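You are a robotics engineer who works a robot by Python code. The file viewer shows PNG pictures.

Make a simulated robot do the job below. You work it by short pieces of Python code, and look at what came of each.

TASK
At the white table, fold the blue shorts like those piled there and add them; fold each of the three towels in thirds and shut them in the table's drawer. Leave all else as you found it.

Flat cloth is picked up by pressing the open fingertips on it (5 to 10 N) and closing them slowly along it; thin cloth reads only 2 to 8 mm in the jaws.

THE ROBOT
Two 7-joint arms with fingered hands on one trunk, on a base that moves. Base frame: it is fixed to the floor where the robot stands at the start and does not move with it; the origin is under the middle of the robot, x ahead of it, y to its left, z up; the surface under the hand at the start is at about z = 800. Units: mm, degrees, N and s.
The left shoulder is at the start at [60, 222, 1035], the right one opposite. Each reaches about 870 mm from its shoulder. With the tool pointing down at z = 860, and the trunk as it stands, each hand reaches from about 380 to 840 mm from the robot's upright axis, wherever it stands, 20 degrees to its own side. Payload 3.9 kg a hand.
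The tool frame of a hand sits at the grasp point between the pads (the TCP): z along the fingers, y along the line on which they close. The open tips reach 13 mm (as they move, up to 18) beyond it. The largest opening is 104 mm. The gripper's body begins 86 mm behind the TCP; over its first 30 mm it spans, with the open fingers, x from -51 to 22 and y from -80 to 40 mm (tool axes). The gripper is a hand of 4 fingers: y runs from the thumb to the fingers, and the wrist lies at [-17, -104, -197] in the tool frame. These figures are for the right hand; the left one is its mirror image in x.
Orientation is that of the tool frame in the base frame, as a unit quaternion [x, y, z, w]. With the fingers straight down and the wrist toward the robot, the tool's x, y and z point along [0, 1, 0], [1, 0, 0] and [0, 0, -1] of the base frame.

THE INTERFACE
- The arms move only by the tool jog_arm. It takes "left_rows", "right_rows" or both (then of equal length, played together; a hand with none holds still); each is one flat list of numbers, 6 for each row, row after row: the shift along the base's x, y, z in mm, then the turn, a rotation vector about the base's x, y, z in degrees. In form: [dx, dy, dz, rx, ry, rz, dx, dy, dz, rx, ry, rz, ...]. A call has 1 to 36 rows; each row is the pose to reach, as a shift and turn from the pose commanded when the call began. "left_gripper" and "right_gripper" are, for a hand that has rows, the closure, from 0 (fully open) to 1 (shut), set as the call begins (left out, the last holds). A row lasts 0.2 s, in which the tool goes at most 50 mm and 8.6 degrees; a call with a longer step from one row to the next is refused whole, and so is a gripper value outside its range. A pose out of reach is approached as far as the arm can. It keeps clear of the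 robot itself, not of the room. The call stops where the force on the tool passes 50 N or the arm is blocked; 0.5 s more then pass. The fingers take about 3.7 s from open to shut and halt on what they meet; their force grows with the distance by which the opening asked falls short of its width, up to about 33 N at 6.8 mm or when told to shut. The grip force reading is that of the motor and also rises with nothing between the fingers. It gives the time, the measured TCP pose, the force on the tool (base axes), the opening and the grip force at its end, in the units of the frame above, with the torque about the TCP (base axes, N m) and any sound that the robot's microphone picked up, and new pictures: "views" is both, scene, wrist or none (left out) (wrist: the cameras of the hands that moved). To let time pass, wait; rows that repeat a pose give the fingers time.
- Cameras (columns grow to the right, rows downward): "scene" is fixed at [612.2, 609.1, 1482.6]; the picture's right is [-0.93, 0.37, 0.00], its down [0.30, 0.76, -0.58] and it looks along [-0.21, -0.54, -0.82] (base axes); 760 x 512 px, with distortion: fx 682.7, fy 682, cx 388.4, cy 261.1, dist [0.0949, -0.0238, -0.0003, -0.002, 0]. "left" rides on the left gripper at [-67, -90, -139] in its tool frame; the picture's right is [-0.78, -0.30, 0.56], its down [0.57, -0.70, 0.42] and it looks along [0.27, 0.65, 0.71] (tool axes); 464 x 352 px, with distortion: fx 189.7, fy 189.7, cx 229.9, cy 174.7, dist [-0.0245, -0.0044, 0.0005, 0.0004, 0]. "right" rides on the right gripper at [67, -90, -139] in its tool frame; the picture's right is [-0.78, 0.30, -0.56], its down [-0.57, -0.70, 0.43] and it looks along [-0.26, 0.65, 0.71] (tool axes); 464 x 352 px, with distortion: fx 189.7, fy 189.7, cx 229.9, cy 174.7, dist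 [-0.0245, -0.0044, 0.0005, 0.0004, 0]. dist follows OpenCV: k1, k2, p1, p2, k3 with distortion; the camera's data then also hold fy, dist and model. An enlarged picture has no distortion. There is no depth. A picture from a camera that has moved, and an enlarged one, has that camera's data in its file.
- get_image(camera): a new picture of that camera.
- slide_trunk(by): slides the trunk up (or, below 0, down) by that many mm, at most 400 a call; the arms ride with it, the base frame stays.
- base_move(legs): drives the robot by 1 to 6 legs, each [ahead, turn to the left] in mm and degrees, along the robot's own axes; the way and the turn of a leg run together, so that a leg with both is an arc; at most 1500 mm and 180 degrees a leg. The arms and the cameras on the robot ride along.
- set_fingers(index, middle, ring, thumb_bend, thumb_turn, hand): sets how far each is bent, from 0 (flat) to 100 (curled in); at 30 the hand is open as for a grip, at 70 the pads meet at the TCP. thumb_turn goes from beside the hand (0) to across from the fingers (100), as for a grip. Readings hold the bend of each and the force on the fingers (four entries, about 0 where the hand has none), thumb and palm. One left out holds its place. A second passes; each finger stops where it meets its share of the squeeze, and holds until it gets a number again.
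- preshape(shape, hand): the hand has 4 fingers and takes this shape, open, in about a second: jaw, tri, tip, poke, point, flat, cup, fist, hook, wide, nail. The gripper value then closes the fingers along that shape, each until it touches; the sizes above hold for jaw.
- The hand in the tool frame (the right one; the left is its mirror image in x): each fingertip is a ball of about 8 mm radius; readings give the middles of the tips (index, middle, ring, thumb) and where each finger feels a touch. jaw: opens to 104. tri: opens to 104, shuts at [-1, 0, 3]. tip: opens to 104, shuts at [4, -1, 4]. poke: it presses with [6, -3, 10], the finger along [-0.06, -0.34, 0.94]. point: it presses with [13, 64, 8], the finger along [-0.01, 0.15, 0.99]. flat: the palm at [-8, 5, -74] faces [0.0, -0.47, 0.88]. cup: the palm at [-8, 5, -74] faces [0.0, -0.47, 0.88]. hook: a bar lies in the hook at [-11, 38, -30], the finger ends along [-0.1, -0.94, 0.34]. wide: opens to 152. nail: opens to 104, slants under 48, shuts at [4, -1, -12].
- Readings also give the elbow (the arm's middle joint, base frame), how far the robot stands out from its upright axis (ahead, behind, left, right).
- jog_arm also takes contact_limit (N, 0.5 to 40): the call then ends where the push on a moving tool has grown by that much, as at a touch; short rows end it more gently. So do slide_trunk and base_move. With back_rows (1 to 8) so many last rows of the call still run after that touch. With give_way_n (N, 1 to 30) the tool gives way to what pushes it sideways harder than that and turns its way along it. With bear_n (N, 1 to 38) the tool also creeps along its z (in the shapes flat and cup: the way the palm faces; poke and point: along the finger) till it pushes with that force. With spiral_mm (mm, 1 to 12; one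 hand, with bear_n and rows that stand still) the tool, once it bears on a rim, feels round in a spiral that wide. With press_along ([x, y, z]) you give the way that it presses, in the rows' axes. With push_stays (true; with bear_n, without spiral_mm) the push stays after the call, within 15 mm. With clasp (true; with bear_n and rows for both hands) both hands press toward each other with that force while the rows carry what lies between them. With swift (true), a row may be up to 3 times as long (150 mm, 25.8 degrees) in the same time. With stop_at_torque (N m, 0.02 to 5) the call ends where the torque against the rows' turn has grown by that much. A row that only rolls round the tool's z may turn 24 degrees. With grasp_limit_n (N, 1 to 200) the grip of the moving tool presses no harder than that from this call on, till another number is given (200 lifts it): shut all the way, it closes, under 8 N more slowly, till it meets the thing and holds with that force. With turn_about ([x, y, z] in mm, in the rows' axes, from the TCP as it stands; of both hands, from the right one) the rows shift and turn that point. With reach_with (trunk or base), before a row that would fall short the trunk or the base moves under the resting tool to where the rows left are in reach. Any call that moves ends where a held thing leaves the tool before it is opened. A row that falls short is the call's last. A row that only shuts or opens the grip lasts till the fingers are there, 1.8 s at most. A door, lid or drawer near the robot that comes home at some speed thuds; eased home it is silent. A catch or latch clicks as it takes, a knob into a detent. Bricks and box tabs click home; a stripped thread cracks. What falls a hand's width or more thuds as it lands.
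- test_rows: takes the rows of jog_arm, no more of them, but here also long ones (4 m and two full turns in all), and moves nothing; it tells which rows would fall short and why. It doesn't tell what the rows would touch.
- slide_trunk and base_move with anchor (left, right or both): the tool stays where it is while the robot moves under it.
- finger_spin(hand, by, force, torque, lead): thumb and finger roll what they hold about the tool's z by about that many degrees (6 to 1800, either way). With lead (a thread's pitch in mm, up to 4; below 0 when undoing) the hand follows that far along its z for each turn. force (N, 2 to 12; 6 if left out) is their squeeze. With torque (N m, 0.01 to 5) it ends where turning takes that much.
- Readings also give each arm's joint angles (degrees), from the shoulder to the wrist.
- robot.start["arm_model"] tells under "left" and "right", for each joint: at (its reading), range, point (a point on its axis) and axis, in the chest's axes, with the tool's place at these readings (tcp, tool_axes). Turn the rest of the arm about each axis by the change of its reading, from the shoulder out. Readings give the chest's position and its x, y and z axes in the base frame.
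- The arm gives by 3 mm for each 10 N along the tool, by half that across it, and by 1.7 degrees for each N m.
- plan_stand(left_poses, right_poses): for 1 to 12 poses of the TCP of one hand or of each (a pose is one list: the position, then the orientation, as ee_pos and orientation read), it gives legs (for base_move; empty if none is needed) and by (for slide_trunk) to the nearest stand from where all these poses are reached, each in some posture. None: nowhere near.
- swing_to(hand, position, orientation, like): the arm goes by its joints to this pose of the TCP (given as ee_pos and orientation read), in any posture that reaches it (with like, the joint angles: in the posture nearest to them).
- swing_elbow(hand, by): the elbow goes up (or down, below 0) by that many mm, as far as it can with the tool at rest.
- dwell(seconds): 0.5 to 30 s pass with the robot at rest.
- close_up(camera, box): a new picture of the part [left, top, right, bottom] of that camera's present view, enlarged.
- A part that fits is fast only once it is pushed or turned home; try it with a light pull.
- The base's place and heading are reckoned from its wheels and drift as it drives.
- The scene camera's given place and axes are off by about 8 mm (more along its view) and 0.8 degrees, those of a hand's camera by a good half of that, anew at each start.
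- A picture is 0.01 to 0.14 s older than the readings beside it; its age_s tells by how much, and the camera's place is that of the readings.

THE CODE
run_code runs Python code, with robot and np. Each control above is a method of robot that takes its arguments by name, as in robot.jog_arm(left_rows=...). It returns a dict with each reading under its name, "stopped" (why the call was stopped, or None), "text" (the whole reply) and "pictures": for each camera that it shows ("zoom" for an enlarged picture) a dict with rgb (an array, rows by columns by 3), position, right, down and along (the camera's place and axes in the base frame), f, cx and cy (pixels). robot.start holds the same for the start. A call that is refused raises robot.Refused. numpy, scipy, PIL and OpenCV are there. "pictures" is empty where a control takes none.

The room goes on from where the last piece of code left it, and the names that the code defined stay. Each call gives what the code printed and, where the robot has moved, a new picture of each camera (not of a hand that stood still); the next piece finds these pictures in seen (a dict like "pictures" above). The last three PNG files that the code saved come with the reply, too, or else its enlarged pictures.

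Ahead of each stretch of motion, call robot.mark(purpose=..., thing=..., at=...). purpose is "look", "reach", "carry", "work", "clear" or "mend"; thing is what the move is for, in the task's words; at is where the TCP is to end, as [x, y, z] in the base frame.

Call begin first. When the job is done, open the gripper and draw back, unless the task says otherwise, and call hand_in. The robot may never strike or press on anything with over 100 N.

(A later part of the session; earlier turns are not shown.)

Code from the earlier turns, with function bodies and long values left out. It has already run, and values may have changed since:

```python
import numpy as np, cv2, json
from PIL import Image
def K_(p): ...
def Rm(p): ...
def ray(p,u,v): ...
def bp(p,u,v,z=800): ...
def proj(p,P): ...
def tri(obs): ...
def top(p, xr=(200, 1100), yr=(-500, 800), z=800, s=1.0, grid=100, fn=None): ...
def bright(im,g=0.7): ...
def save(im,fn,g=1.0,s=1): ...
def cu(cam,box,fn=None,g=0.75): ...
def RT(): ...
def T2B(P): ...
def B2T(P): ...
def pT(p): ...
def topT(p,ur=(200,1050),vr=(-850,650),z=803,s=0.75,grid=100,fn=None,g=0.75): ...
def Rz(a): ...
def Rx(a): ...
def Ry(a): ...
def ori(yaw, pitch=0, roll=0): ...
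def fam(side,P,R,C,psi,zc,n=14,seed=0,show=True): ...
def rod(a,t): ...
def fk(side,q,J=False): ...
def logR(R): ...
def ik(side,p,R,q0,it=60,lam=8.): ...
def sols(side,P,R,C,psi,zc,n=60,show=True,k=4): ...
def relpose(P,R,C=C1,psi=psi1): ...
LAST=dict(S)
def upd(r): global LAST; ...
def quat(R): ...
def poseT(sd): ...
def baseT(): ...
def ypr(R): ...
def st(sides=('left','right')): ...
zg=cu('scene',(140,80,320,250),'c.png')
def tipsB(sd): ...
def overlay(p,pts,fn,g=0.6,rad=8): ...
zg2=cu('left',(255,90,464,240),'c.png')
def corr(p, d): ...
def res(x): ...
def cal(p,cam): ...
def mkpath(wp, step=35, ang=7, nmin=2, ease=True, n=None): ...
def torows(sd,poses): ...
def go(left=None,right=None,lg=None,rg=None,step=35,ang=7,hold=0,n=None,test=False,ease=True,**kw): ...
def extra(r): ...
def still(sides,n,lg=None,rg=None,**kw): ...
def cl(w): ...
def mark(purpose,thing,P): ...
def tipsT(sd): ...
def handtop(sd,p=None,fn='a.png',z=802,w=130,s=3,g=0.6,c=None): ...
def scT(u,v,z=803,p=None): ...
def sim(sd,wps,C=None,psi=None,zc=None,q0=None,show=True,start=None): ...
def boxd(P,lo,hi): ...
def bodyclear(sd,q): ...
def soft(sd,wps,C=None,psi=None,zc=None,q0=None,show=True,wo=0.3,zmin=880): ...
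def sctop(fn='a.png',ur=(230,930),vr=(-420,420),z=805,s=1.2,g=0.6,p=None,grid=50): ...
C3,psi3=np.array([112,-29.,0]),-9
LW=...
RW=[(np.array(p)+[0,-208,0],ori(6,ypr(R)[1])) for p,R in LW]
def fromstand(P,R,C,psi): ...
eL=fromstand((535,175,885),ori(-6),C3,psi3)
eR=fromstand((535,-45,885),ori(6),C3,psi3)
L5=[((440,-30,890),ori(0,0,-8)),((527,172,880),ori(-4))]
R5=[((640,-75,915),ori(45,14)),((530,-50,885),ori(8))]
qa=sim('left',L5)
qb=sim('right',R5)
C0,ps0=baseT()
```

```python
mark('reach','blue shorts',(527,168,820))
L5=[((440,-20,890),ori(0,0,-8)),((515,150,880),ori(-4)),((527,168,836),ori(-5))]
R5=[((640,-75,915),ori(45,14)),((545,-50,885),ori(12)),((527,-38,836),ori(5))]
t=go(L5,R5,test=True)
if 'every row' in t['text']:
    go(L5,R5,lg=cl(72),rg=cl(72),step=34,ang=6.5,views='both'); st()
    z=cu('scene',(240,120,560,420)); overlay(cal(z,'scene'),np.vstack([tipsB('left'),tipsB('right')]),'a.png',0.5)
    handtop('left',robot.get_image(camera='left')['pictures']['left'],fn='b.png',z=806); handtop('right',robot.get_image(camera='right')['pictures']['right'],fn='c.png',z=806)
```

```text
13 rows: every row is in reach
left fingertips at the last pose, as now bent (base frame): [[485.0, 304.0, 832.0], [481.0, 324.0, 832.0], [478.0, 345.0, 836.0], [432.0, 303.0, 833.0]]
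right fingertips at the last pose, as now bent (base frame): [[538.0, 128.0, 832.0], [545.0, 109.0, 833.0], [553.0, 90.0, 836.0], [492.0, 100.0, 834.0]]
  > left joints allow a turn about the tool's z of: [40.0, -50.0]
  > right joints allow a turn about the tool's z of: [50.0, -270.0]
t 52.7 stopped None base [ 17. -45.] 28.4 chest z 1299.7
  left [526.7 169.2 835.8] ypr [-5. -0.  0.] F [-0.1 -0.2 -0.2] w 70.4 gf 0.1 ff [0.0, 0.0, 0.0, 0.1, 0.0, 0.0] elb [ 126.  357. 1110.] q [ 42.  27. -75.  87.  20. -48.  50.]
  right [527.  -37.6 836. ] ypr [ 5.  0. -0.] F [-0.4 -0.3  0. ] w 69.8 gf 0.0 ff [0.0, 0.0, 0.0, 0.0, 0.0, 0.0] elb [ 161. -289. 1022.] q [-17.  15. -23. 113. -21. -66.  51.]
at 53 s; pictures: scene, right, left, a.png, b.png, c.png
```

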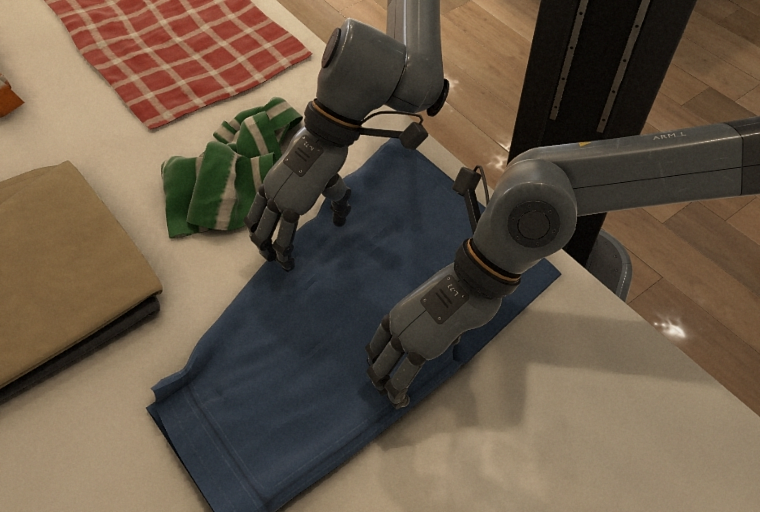

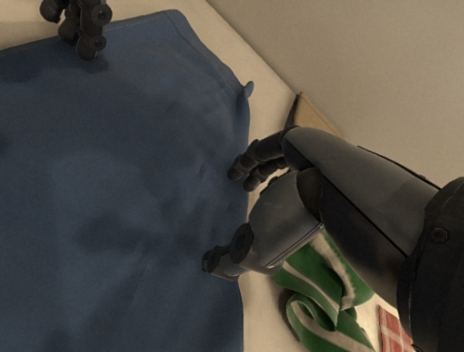

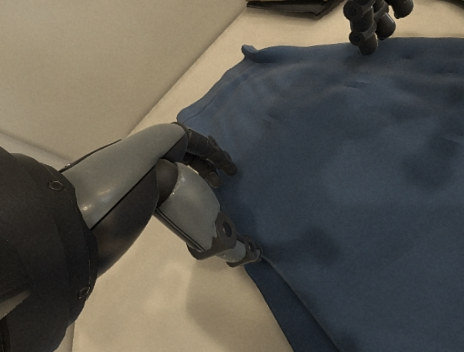

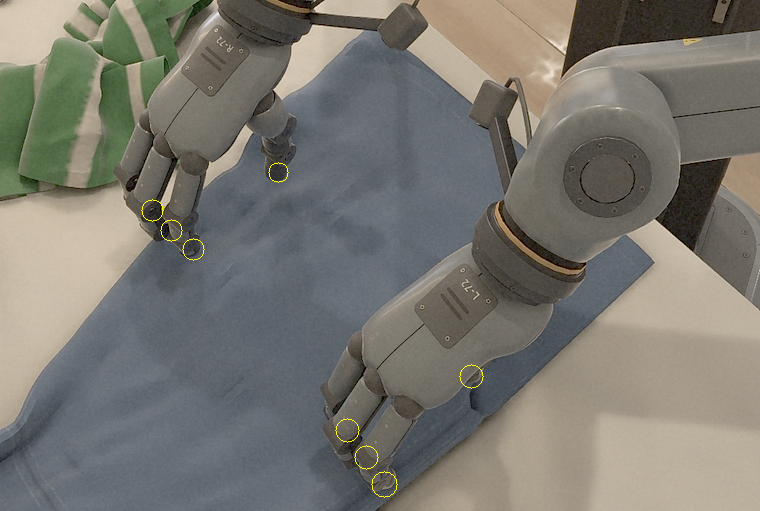

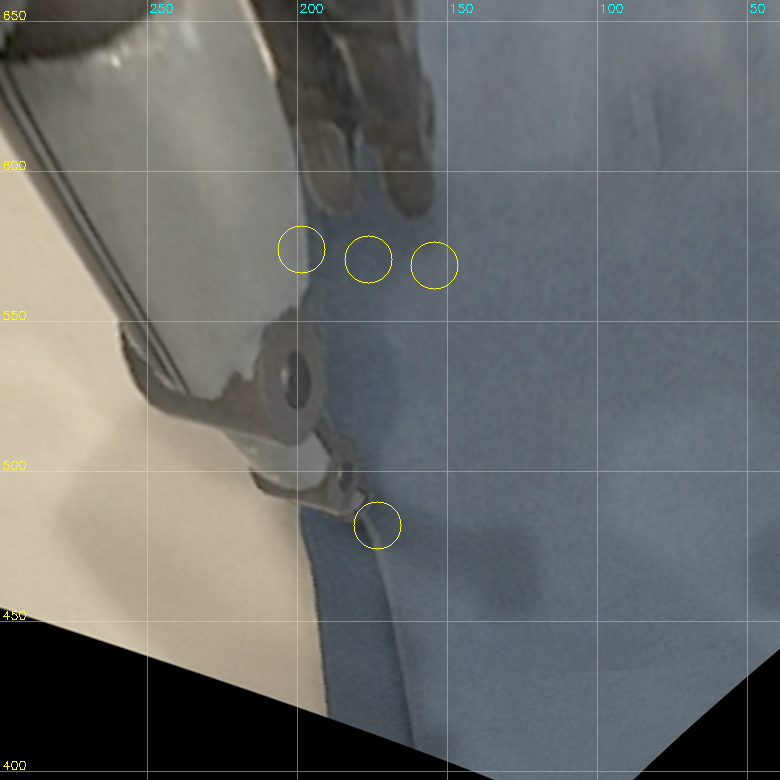

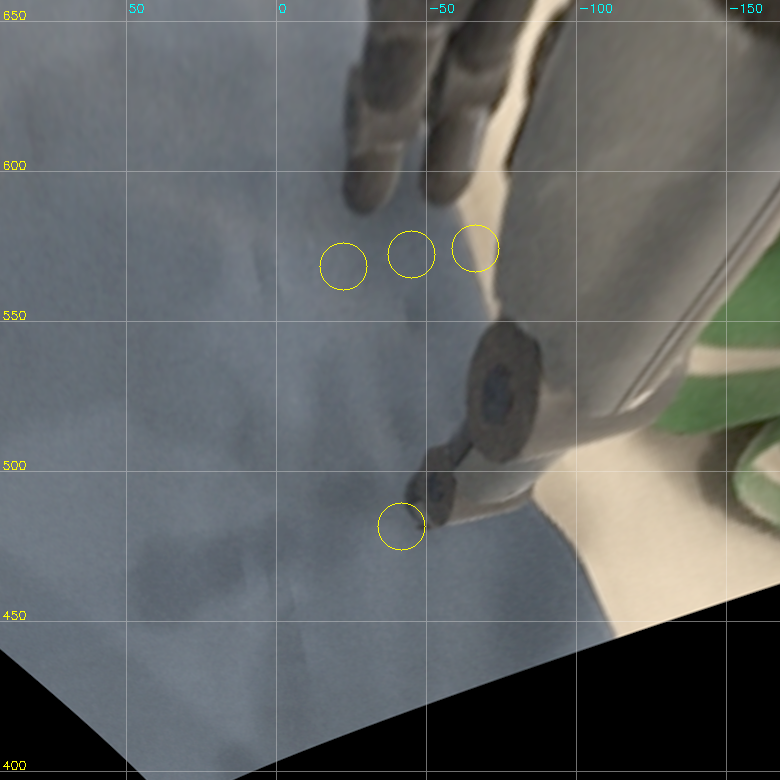

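```python
go([((527,156,820),ori(-4))],[((527,-31,820),ori(4))],step=8,contact_limit=5)
r=still(('left','right'),5,bear_n=9); st()
mark('work','blue shorts',(527,156,816))
r=still(('left','right'),13,lg=1,rg=1,bear_n=9); st(); print(LAST['left_fingertips'],LAST['right_fingertips'])
z=cu('scene',(240,120,560,420),'a.png',0.5)
```

```text
> left joints allow a turn about the tool's z of: [40.0, -30.0]
  > right joints allow a turn about the tool's z of: [30.0, -270.0]
  > left joints allow a turn about the tool's z of: [40.0, -30.0]
  > right joints allow a turn about the tool's z of: [30.0, -270.0]
t 56.1 stopped None base [ 17. -45.] 28.4 chest z 1299.6
  left [527.4 155.  816.4] ypr [-4.  1.  0.] F [-2.1  2.3 10.1] w 72.0 gf 0.1 ff [0.0, 0.0, 0.1, 0.0, 0.0, 0.1] elb [ 127.  339. 1097.] q [ 40.  23. -75.  83.  16. -46.  53.]
  right [527.  -31.  815.8] ypr [4. 1. 0.] F [ 0.1 -1.6  9.3] w 73.9 gf 0.0 ff [0.0, 0.1, 0.0, 0.1, 0.0, 0.0] elb [ 162. -280. 1019.] q [-16.  13. -24. 108. -23. -64.  54.]
  > left joints allow a turn about the tool's z of: [40.0, -30.0]
  > right joints allow a turn about the tool's z of: [30.0, -270.0]
t 62.5 stopped None base [ 17. -45.] 28.4 chest z 1299.5
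  left [528.  152.4 817.7] ypr [-4.  0. -0.] F [ 1.3 -3.1  8.7] w 0.0 gf 33.4 ff [0.0, 0.0, 0.0, 0.0, 0.1, 0.0] elb [ 128.  340. 1098.] q [ 40.  23. -75.  83.  16. -46.  52.]
  right [527.9 -30.1 818.2] ypr [4. 0. 0.] F [0.7 2.  8.2] w 0.0 gf 33.0 ff [0.1, 0.0, 0.0, 0.0, 0.0, 0.0] elb [ 162. -280. 1019.] q [-16.  13. -24. 108. -23. -64.  53.]
[[-6.8, 2.6, 3.9], [11.3, 1.9, 3.8], [29.2, 0.9, 1.5], [-0.4, -16.8, 2.7]] [[6.4, 3.7, 5.4], [-11.9, 4.8, 3.6], [-30.4, 2.3, 1.3], [-0.7, -15.1, 3.0]]
at 63 s; pictures: scene, right, left, a.png
```

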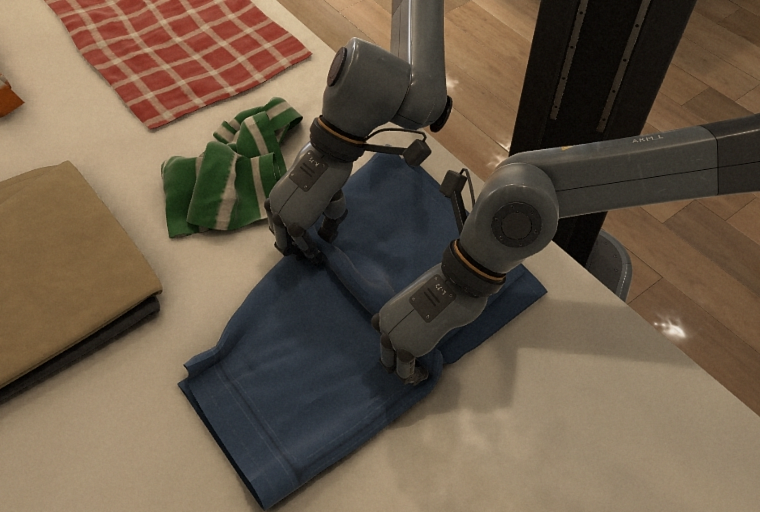

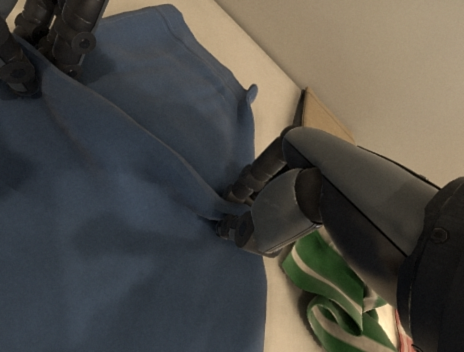

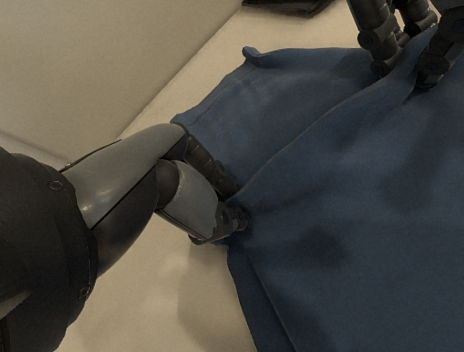

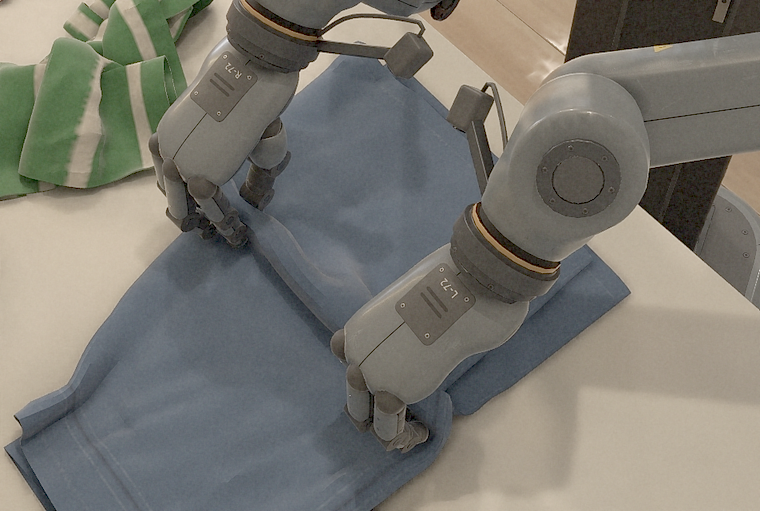

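```python
mark('carry','blue shorts',(738,-120,850))
def both(pl,dv=-184,y=4):
    return [(np.array(p[:3],float),ori(-y,p[3])) for p in pl],[(np.array(p[:3],float)+[0,dv,0],ori(y,p[3])) for p in pl]
L6,R6=both([(534,158,855,2),(575,175,925,8),(640,180,1000,18),(700,165,1068,28)])
t=go(L6,R6,test=True)
if 'every row' in t['text']:
    go(L6,R6,step=20,ang=4,views='both'); st()
```

```text
11 rows: every row is in reach
left fingertips at the last pose, as now bent (base frame): [[630.0, 350.0, 1059.0], [626.0, 368.0, 1059.0], [620.0, 385.0, 1061.0], [611.0, 353.0, 1051.0]]
right fingertips at the last pose, as now bent (base frame): [[680.0, 184.0, 1060.0], [687.0, 167.0, 1061.0], [689.0, 148.0, 1063.0], [666.0, 170.0, 1053.0]]
  > left joints allow a turn about the tool's z of: [30.0, -40.0]
  > right joints allow a turn about the tool's z of: [40.0, -260.0]
t 66.5 stopped None base [ 17. -45.] 28.4 chest z 1299.1
  left [ 698.9  167.3 1060.9] ypr [-4. 28.  0.] F [-0.3 -2.8 -1.2] w 0.0 gf 33.2 ff [0.0, 0.0, 0.0, 0.1, 0.0, 0.0] elb [ 198.  333. 1160.] q [ 56.  18. -61.  78.  10. -39.  54.]
  right [ 699.2  -19.2 1062.6] ypr [ 4. 27. -0.] F [-0.1  2.6 -1.8] w 0.0 gf 33.2 ff [0.0, 0.0, 0.0, 0.1, 0.1, 0.1] elb [ 285. -246. 1028.] q [  7.  18. -12. 114. -24. -69.  45.]
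at 67 s; pictures: scene, right, left
```

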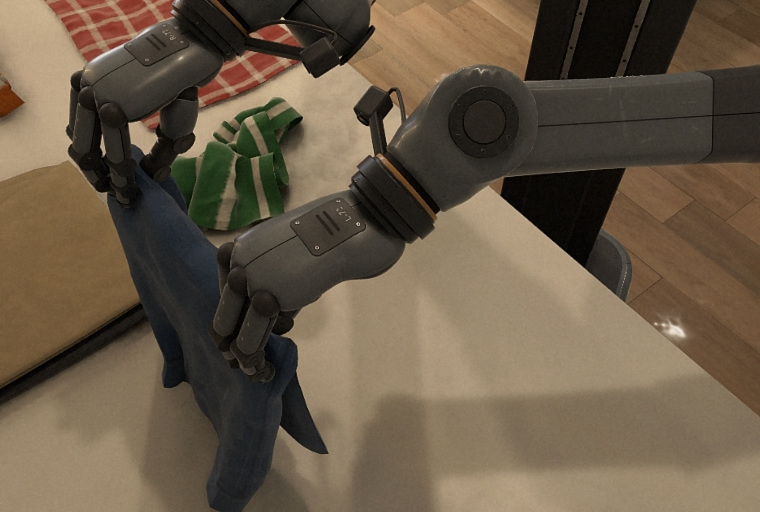

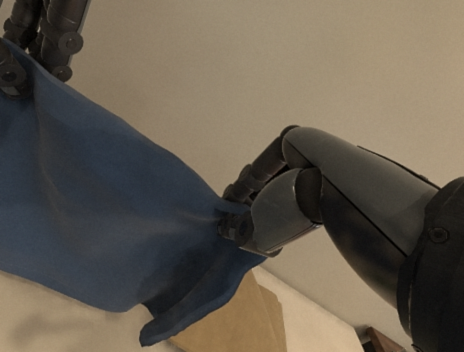

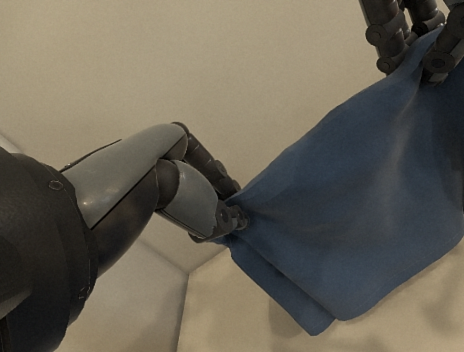

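```python
P5=dict(seen)
za=cu('right',(90,180,300,352),'a.png',0.5); zb=cu('scene',(130,300,380,512),'b.png',0.5); zc=cu('left',(220,150,464,352),'c.png',0.5)
def triT(obs):
    X,e=tri([(cal(p,c),u,v) for c,p,u,v in obs]); return B2T(X).round(),np.round(e,1)
print(triT([('scene',P5['scene'],328,453),('left',P5['left'],314,335)]))
```

```text
(array([671., 203., 868.]), array([2.1, 2.1]))
at 69 s; pictures: a.png, b.png, c.png
```

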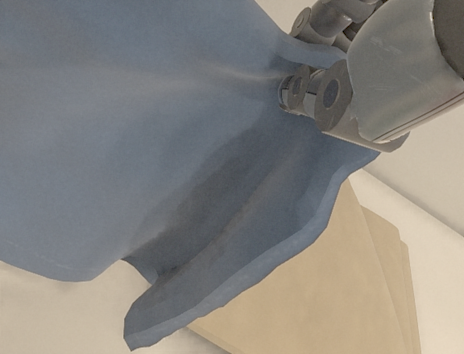

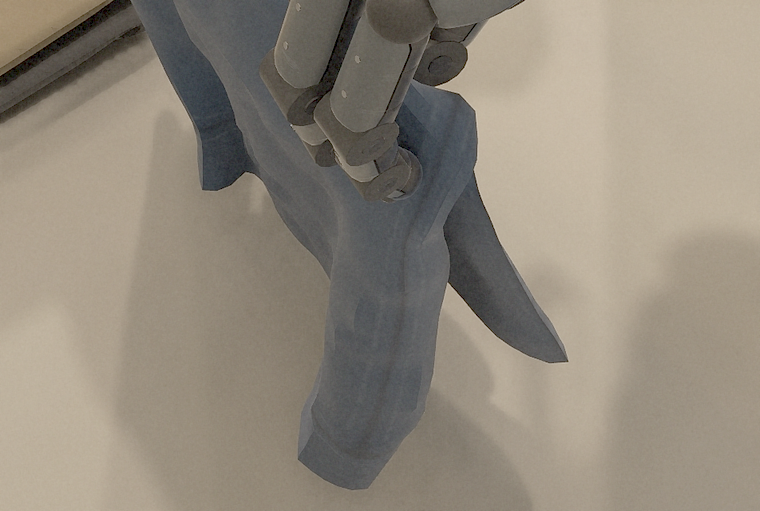

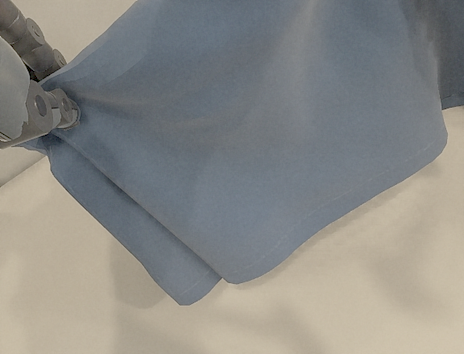

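```python
r=upd(robot.base_move(legs=[[97,-37]],anchor='both')); extra(r); st()
L7,R7=both([(740,120,1092,30),(850,-20,1098,36),(925,-124,1092,40)],dv=-181)
t=go(L7,R7,test=True)
```

```text
t 75.0 stopped None base [110. -29.] -8.7 chest z 1298.9
  left [ 699.3  165.1 1061.5] ypr [-4. 28.  0.] F [-0.3 -4.5 -1.3] w 0.0 gf 32.9 ff [0.0, 0.0, 0.1, 0.0, 0.0, 0.0] elb [ 276.  445. 1190.] q [ -1.  71. -27. 130.  -7. -52.  79.]
  right [ 699.   -20.5 1062.4] ypr [ 4. 27. -0.] F [-0.2  4.1 -1.6] w 0.0 gf 33.0 ff [0.1, 0.1, 0.1, 0.0, 0.0, 0.1] elb [ 278. -246. 1037.] q [ 22.  -0. -46. 101. -28. -67.  46.]
13 rows: every row is in reach
left fingertips at the last pose, as now bent (base frame): [[929.0, 133.0, 1091.0], [925.0, 151.0, 1090.0], [918.0, 168.0, 1092.0], [912.0, 137.0, 1080.0]]
right fingertips at the last pose, as now bent (base frame): [[977.0, -26.0, 1092.0], [983.0, -43.0, 1092.0], [985.0, -63.0, 1093.0], [964.0, -39.0, 1080.0]]
at 75 s; pictures: scene
```

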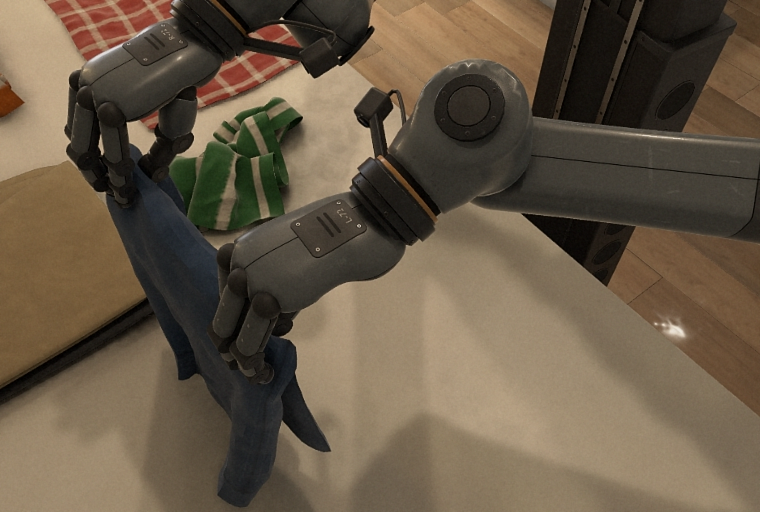

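```python
L7,R7=both([(740,120,1092,30),(850,-20,1098,34),(925,-122,1088,36)],dv=-177)
go(L7,R7,step=26,ang=4,views='both'); st()
```

```text
> left joints allow a turn about the tool's z of: [60.0, -50.0]
  > right joints allow a turn about the tool's z of: [30.0, -20.0]
t 80.2 stopped None base [110. -29.] -8.7 chest z 1298.6
  left [ 925.5 -121.7 1087.7] ypr [-4. 36. -0.] F [-0.2 -0.3 -1.3] w 0.0 gf 32.9 ff [0.0, 0.0, 0.0, 0.0, 0.0, 0.0] elb [ 485.  156. 1167.] q [ 58.  17. -54.  58. -15. -50.  80.]
  right [ 924.4 -299.4 1088.6] ypr [ 4. 36.  0.] F [ 0.1  0.2 -1.4] w 0.0 gf 33.1 ff [0.0, 0.0, 0.1, 0.1, 0.1, 0.0] elb [ 382. -367. 1145.] q [ 48.  25. -32.  63.  12. -26.  34.]
at 80 s; pictures: scene, right, left
```

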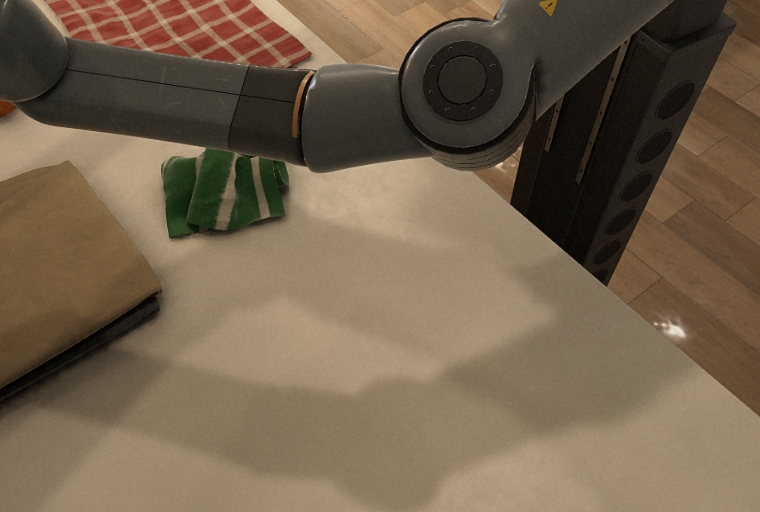

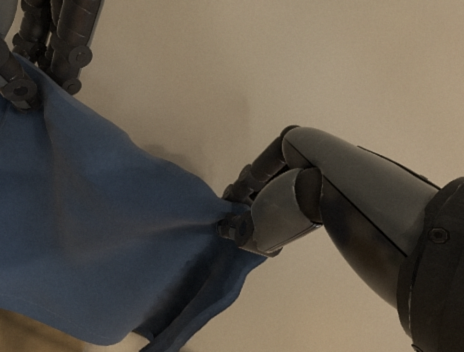

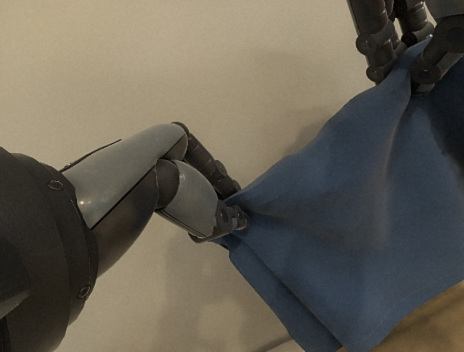

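```python
L8,R8=both([(952,-122,1065,36),(945,-122,1028,36),(900,-122,990,34),(850,-122,945,32)],dv=-178)
t=go(L8,R8,test=True)
if 'every row' in t['text']:
    go(L8,R8,step=15,ang=4,views='both'); st()
```

```text
8 rows: every row is in reach
left fingertips at the last pose, as now bent (base frame): [[855.0, 114.0, 944.0], [852.0, 132.0, 943.0], [845.0, 148.0, 945.0], [838.0, 117.0, 934.0]]
right fingertips at the last pose, as now bent (base frame): [[904.0, -42.0, 943.0], [910.0, -59.0, 943.0], [912.0, -78.0, 945.0], [890.0, -55.0, 936.0]]
  > left joints allow a turn about the tool's z of: [120.0, -50.0]
  > right joints allow a turn about the tool's z of: [30.0, -80.0]
t 85.9 stopped None base [110. -29.] -8.7 chest z 1298.6
  left [ 849.5 -121.9  945.4] ypr [-4. 32.  0.] F [-0.2 -0.  -0.9] w 0.0 gf 32.3 ff [0.0, 0.0, 0.0, 0.0, 0.0, 0.0] elb [ 443.  173. 1108.] q [ 45.  16. -61.  61. -27. -51.  93.]
  right [ 850.8 -299.8  944.5] ypr [ 4. 32. -0.] F [ 0.1 -0.  -0.6] w 0.0 gf 33.1 ff [0.1, 0.0, 0.0, 0.0, 0.0, 0.0] elb [ 314. -360. 1076.] q [ 30.  21. -29.  67.  -2. -20.  38.]
at 86 s; pictures: scene, right, left
```

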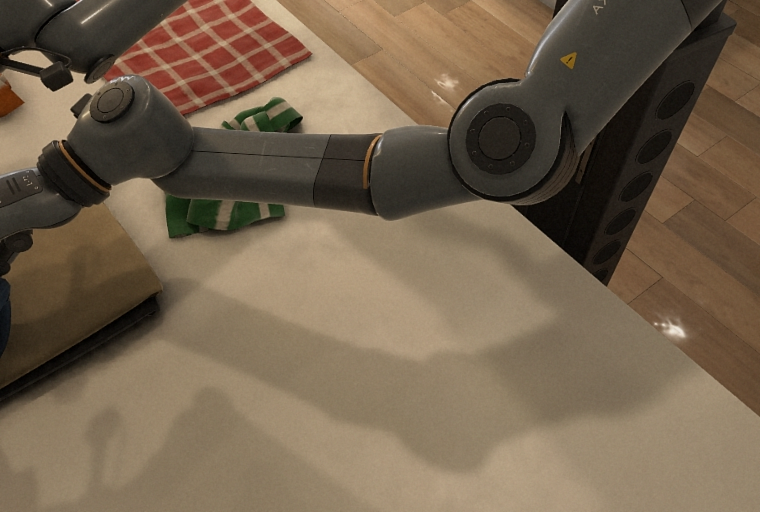

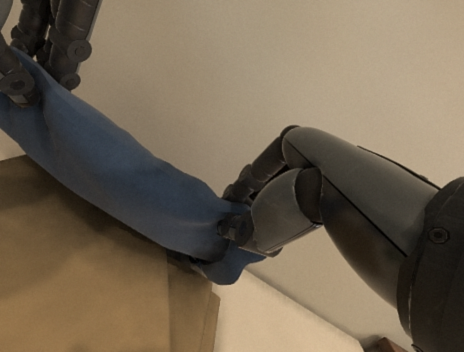

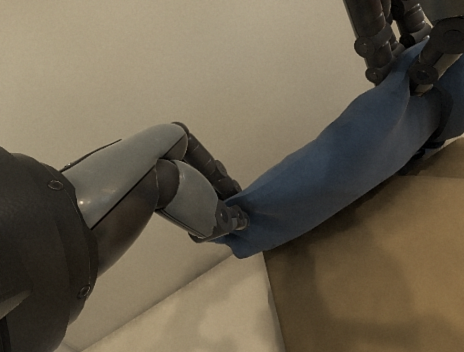

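```python
za=cu('right',(140,190,300,320),'a.png',0.45); zc=cu('left',(340,60,464,200),'c.png',0.45)
```

```text
at 86 s; pictures: a.png, c.png
```

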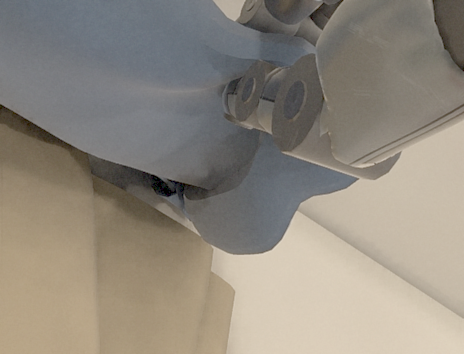

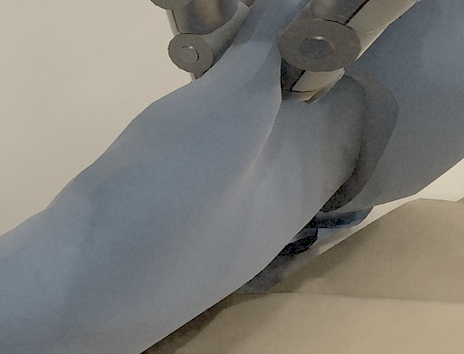

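```python
L9,R9=both([(795,-122,900,32),(738,-122,862,34)],dv=-179)
go(L9,R9,step=15,ang=4,views='both'); st()
sctop(ur=(550,950),vr=(-450,0),z=835,s=2)
```

```text
> left joints allow a turn about the tool's z of: [260.0, -60.0]
  > right joints allow a turn about the tool's z of: [20.0, -320.0]
t 88.9 stopped None base [110. -29.] -8.7 chest z 1298.7
  left [ 738.1 -122.   862.4] ypr [-4. 34. -0.] F [0.5 0.1 0. ] w 0.0 gf 33.4 ff [0.1, 0.0, 0.0, 0.1, 0.0, 0.0] elb [ 388.  202. 1061.] q [ 31.  17. -68.  69. -44. -58. 105.]
  right [ 738.1 -300.4  862.6] ypr [ 4. 34.  0.] F [ 0.8 -0.  -0.3] w 0.0 gf 32.8 ff [0.1, 0.0, 0.1, 0.1, 0.0, 0.0] elb [ 201. -333. 1022.] q [  6.  16. -21.  79. -17. -10.  35.]
at 89 s; pictures: scene, right, left, a.png
```

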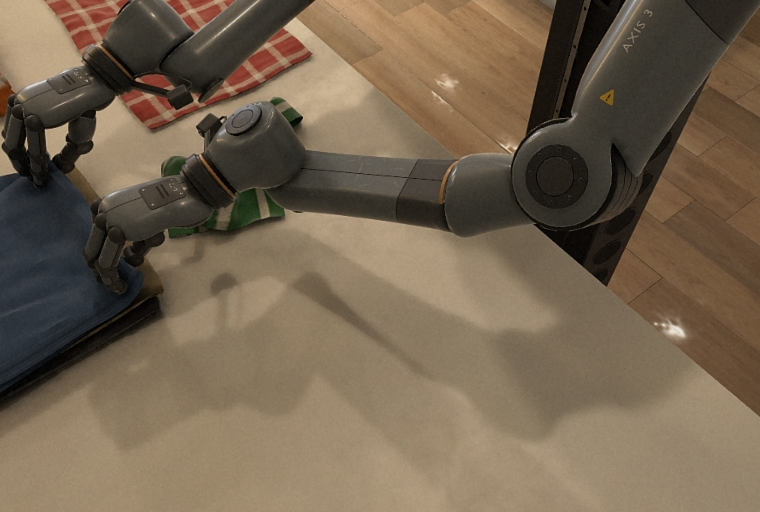

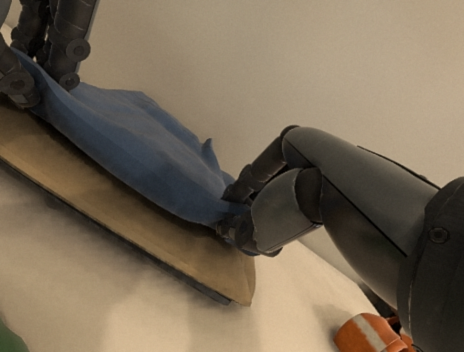

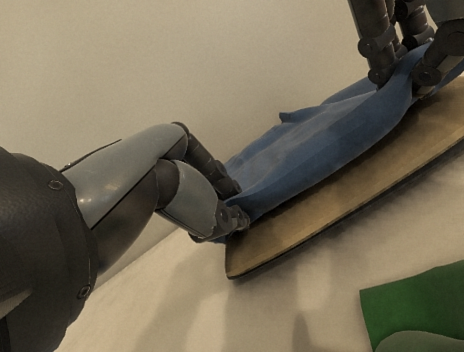

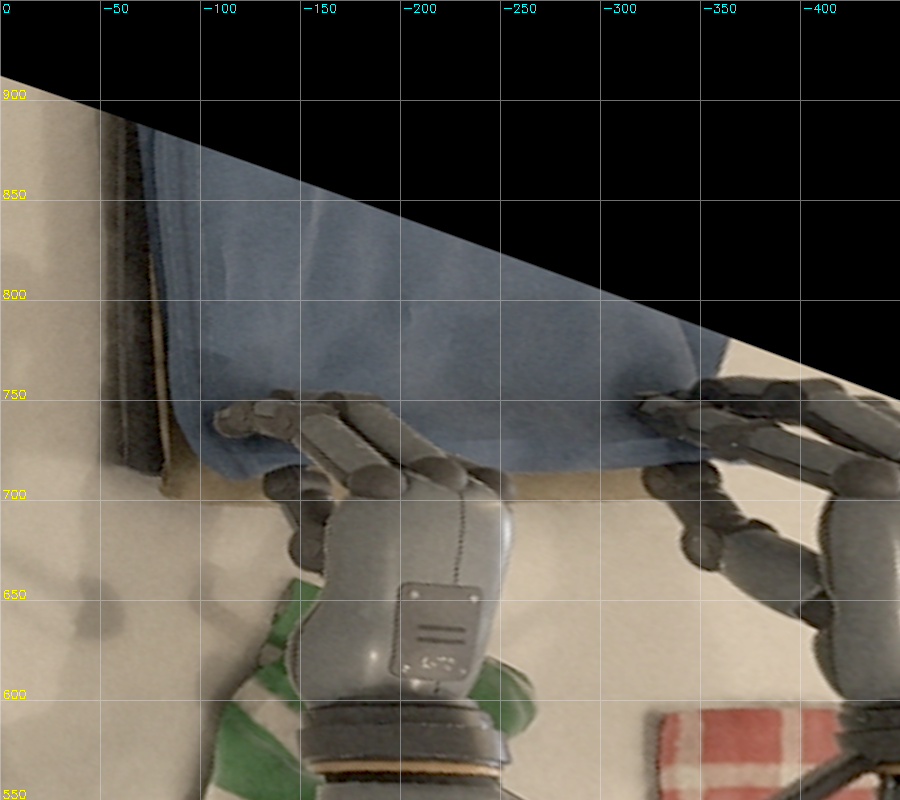

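```python
print(triT([('right',seen['right'],208,138),('left',seen['left'],280,114)]))
L9,R9=both([(727,-122,854,34)],dv=-179)
go(L9,R9,step=8,contact_limit=4)
mark('clear','blue shorts',(640,-120,930))
still(('left','right'),3,lg=cl(26),rg=cl(26)); st()
L10,R10=both([(700,-122,856,34),(672,-120,880,30),(650,-110,940,18)],dv=-182)
go(L10,R10,step=18,ang=4,views='both'); st()
```

```text
(array([ 934., -239.,  874.]), array([0.9, 0.9]))
  > left joints allow a turn about the tool's z of: [250.0, -50.0]
  > right joints allow a turn about the tool's z of: [20.0, -320.0]
  > left joints allow a turn about the tool's z of: [250.0, -50.0]
  > right joints allow a turn about the tool's z of: [20.0, -320.0]
t 91.3 stopped None base [110. -29.] -8.7 chest z 1298.7
  left [ 726.6 -122.6  853.9] ypr [-4. 34.  0.] F [-0.4  0.  -0.3] w 26.6 gf 0.2 ff [0.1, 0.1, 0.1, 0.0, 0.0, 0.0] elb [ 381.  201. 1057.] q [ 30.  17. -68.  69. -44. -59. 106.]
  right [ 726.7 -301.2  853.6] ypr [ 4. 34.  0.] F [-0.2 -0.3 -0.2] w 27.8 gf 0.0 ff [0.0, 0.1, 0.0, 0.0, 0.0, 0.2] elb [ 192. -330. 1020.] q [  5.  15. -20.  79. -18.  -9.  35.]
  > left joints allow a turn about the tool's z of: [280.0, -40.0]
  > right joints allow a turn about the tool's z of: [30.0, -280.0]
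t 93.6 stopped None base [110. -29.] -8.7 chest z 1298.6
  left [ 650.  -109.7  940.3] ypr [-4. 18. -0.] F [-0.5 -0.2  0.1] w 26.2 gf 0.2 ff [0.1, 0.0, 0.0, 0.0, 0.1, 0.0] elb [ 362.  235. 1051.] q [ 24.  22. -61. 103. -22. -78.  77.]
  right [ 649.2 -292.2  940.2] ypr [ 4. 18. -1.] F [-0.2 -0.   0. ] w 27.8 gf 0.1 ff [0.0, 0.0, 0.0, 0.0, 0.0, 0.1] elb [ 162. -430. 1064.] q [  3.  38. -30. 114.   3. -47.  38.]
at 94 s; pictures: scene, right, left
```

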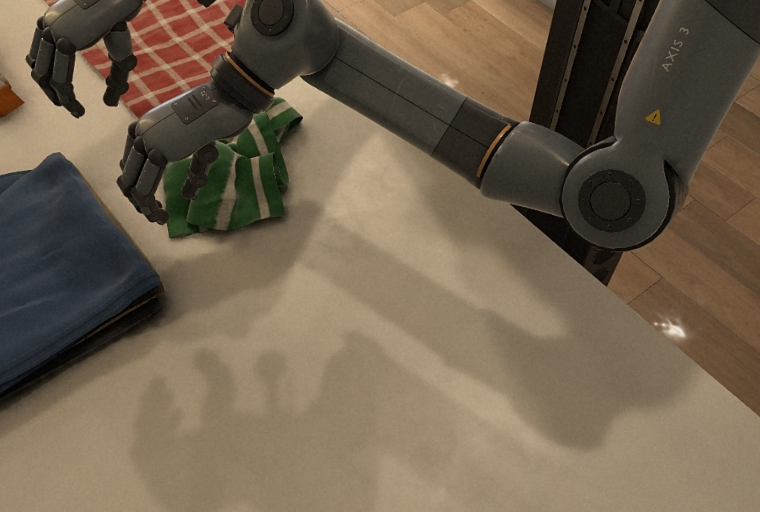

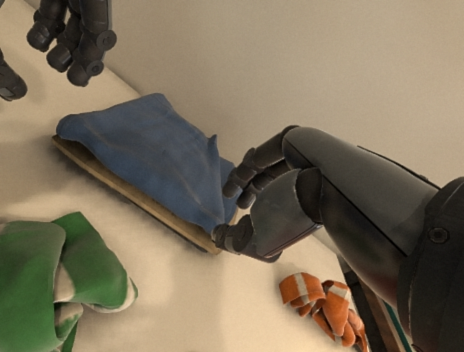

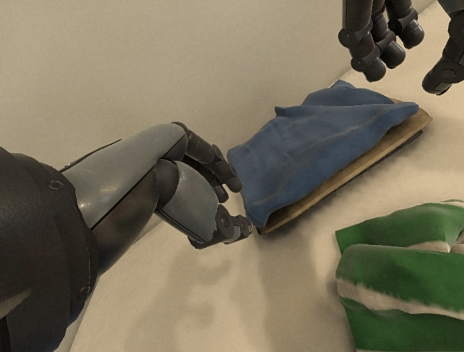

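```python
P6=dict(seen)
za=cu('right',(45,80,255,265),'a.png',0.55); zc=cu('left',(215,70,445,245),'b.png',0.55)
im1=bright(top(pT(cal(za,'right')),(660,1010),(-440,-40),842,1.3,50),0.55); im2=bright(top(pT(cal(zc,'left')),(660,1010),(-440,-40),842,1.3,50),0.55)
Image.fromarray(np.hstack([im1,im2])).save('c.png')
```

```text
at 94 s; pictures: a.png, b.png, c.png
```

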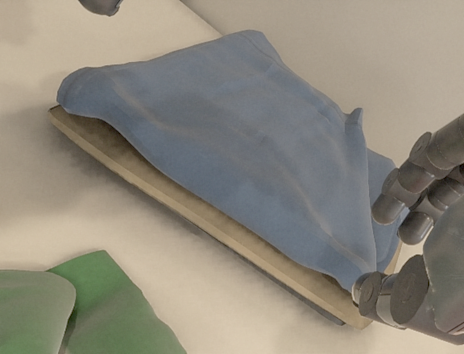

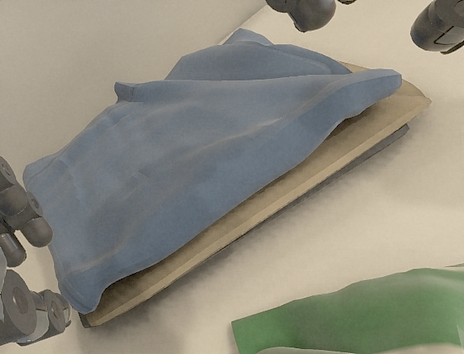

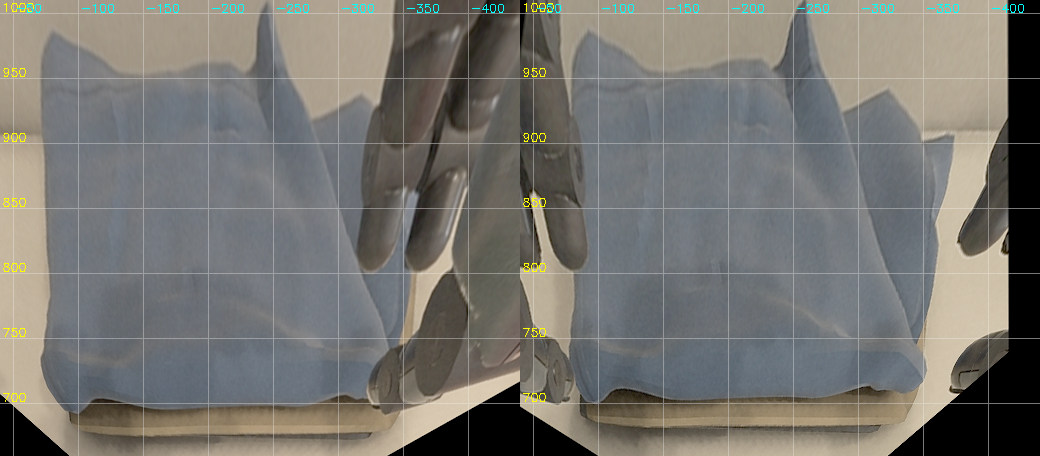

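```python
za=cu('right',(0,200,160,352),'a.png',0.55); zc=cu('left',(320,180,464,352),'b.png',0.55); zo=cu('right',(265,260,385,352),'c.png',0.6)
```

```text
at 94 s; pictures: a.png, b.png, c.png
```

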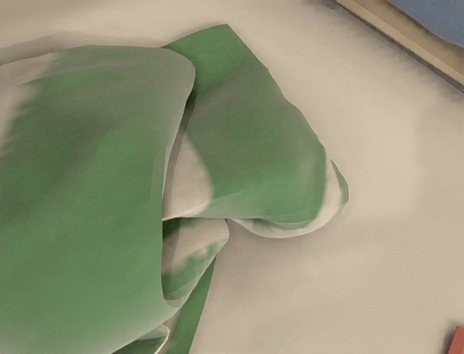

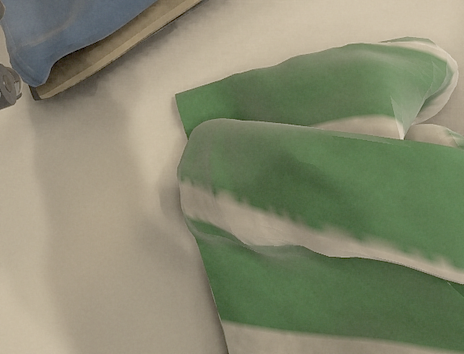

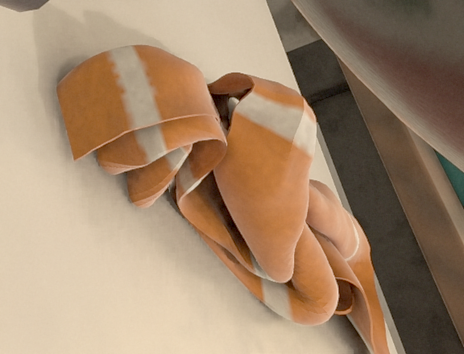

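```python
print(triT([('right',za,227,24),('left',zc,175,94)]),triT([('right',za,227,24),('left',zc,175,94),('scene',zg,197,474)]))
print('pleat',triT([('right',za,190,60),('left',zc,200,122)]))
print('pile corner now',triT([('right',P6['right'],53,137),('left',P6['left'],260,232)]))
im1=bright(top(pT(cal(zg,'scene')),(380,720),(-360,-60),810,2,50),0.6); im2=bright(top(pT(cal(zg2,'left')),(380,720),(-360,-60),810,2,50),0.6)
Image.fromarray(np.hstack([im1,im2])).save('a.png')
z=cu('scene',(150,190,230,250),'b.png',0.5)
```

```text
(array([ 655., -171.,  806.]), array([3.1, 3.1])) (array([ 656., -171.,  805.]), array([3.5, 2.7, 1.1]))
pleat (array([ 634., -172.,  799.]), array([3.9, 3.9]))
pile corner now (array([698., -87., 832.]), array([3., 3.]))
at 94 s; pictures: a.png, b.png
```

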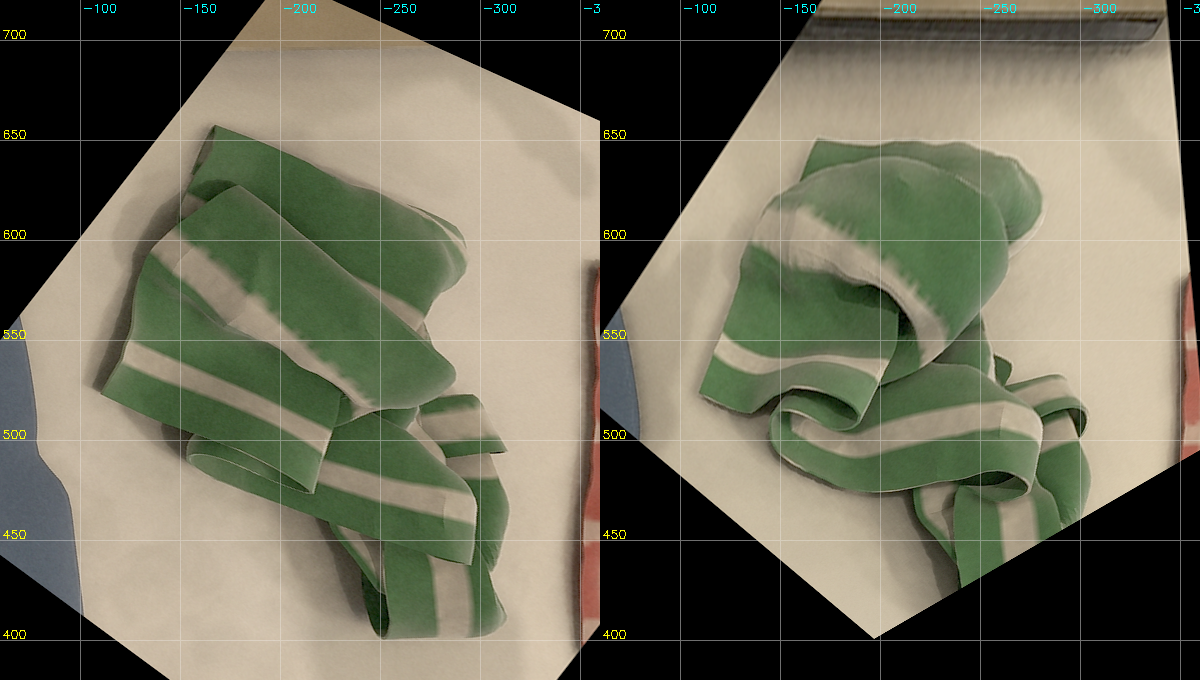

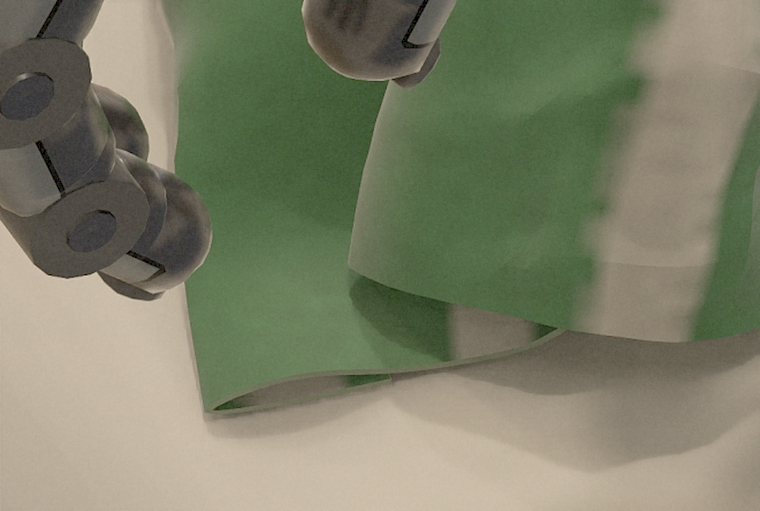

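```python
mark('reach','green towel',(531,-131,815))
L=[((560,-115,905),ori(-12,5)),((531,-131,845),ori(-15))]
t=go(L,test=True)
if 'every row' in t['text']:
    go(L,lg=cl(38),step=24,ang=5,views='both'); st(('left',))
    handtop('left',robot.get_image(camera='left')['pictures']['left'],fn='a.png',z=808,w=100,s=3.5)
    z=cu('scene',(200,130,340,260)); overlay(cal(z,'scene'),tipsB('left'),'b.png',0.5)
```

```text
6 rows: every row is in reach
left fingertips at the last pose, as now bent (base frame): [[568.0, 14.0, 841.0], [567.0, 34.0, 841.0], [567.0, 54.0, 844.0], [524.0, 22.0, 841.0]]
  > left joints allow a turn about the tool's z of: [190.0, -50.0]
t 95.7 stopped None base [110. -29.] -8.7 chest z 1298.7
  left [ 531.  -131.7  844.3] ypr [-15.   0.   0.] F [-0.2 -0.1 -0.1] w 37.8 gf 0.1 ff [0.0, 0.0, 0.0, 0.0, 0.0, 0.1] elb [ 325.  240. 1035.] q [ 17.  21. -69. 104. -12. -76.  72.]
at 96 s; pictures: scene, left, a.png, b.png
```

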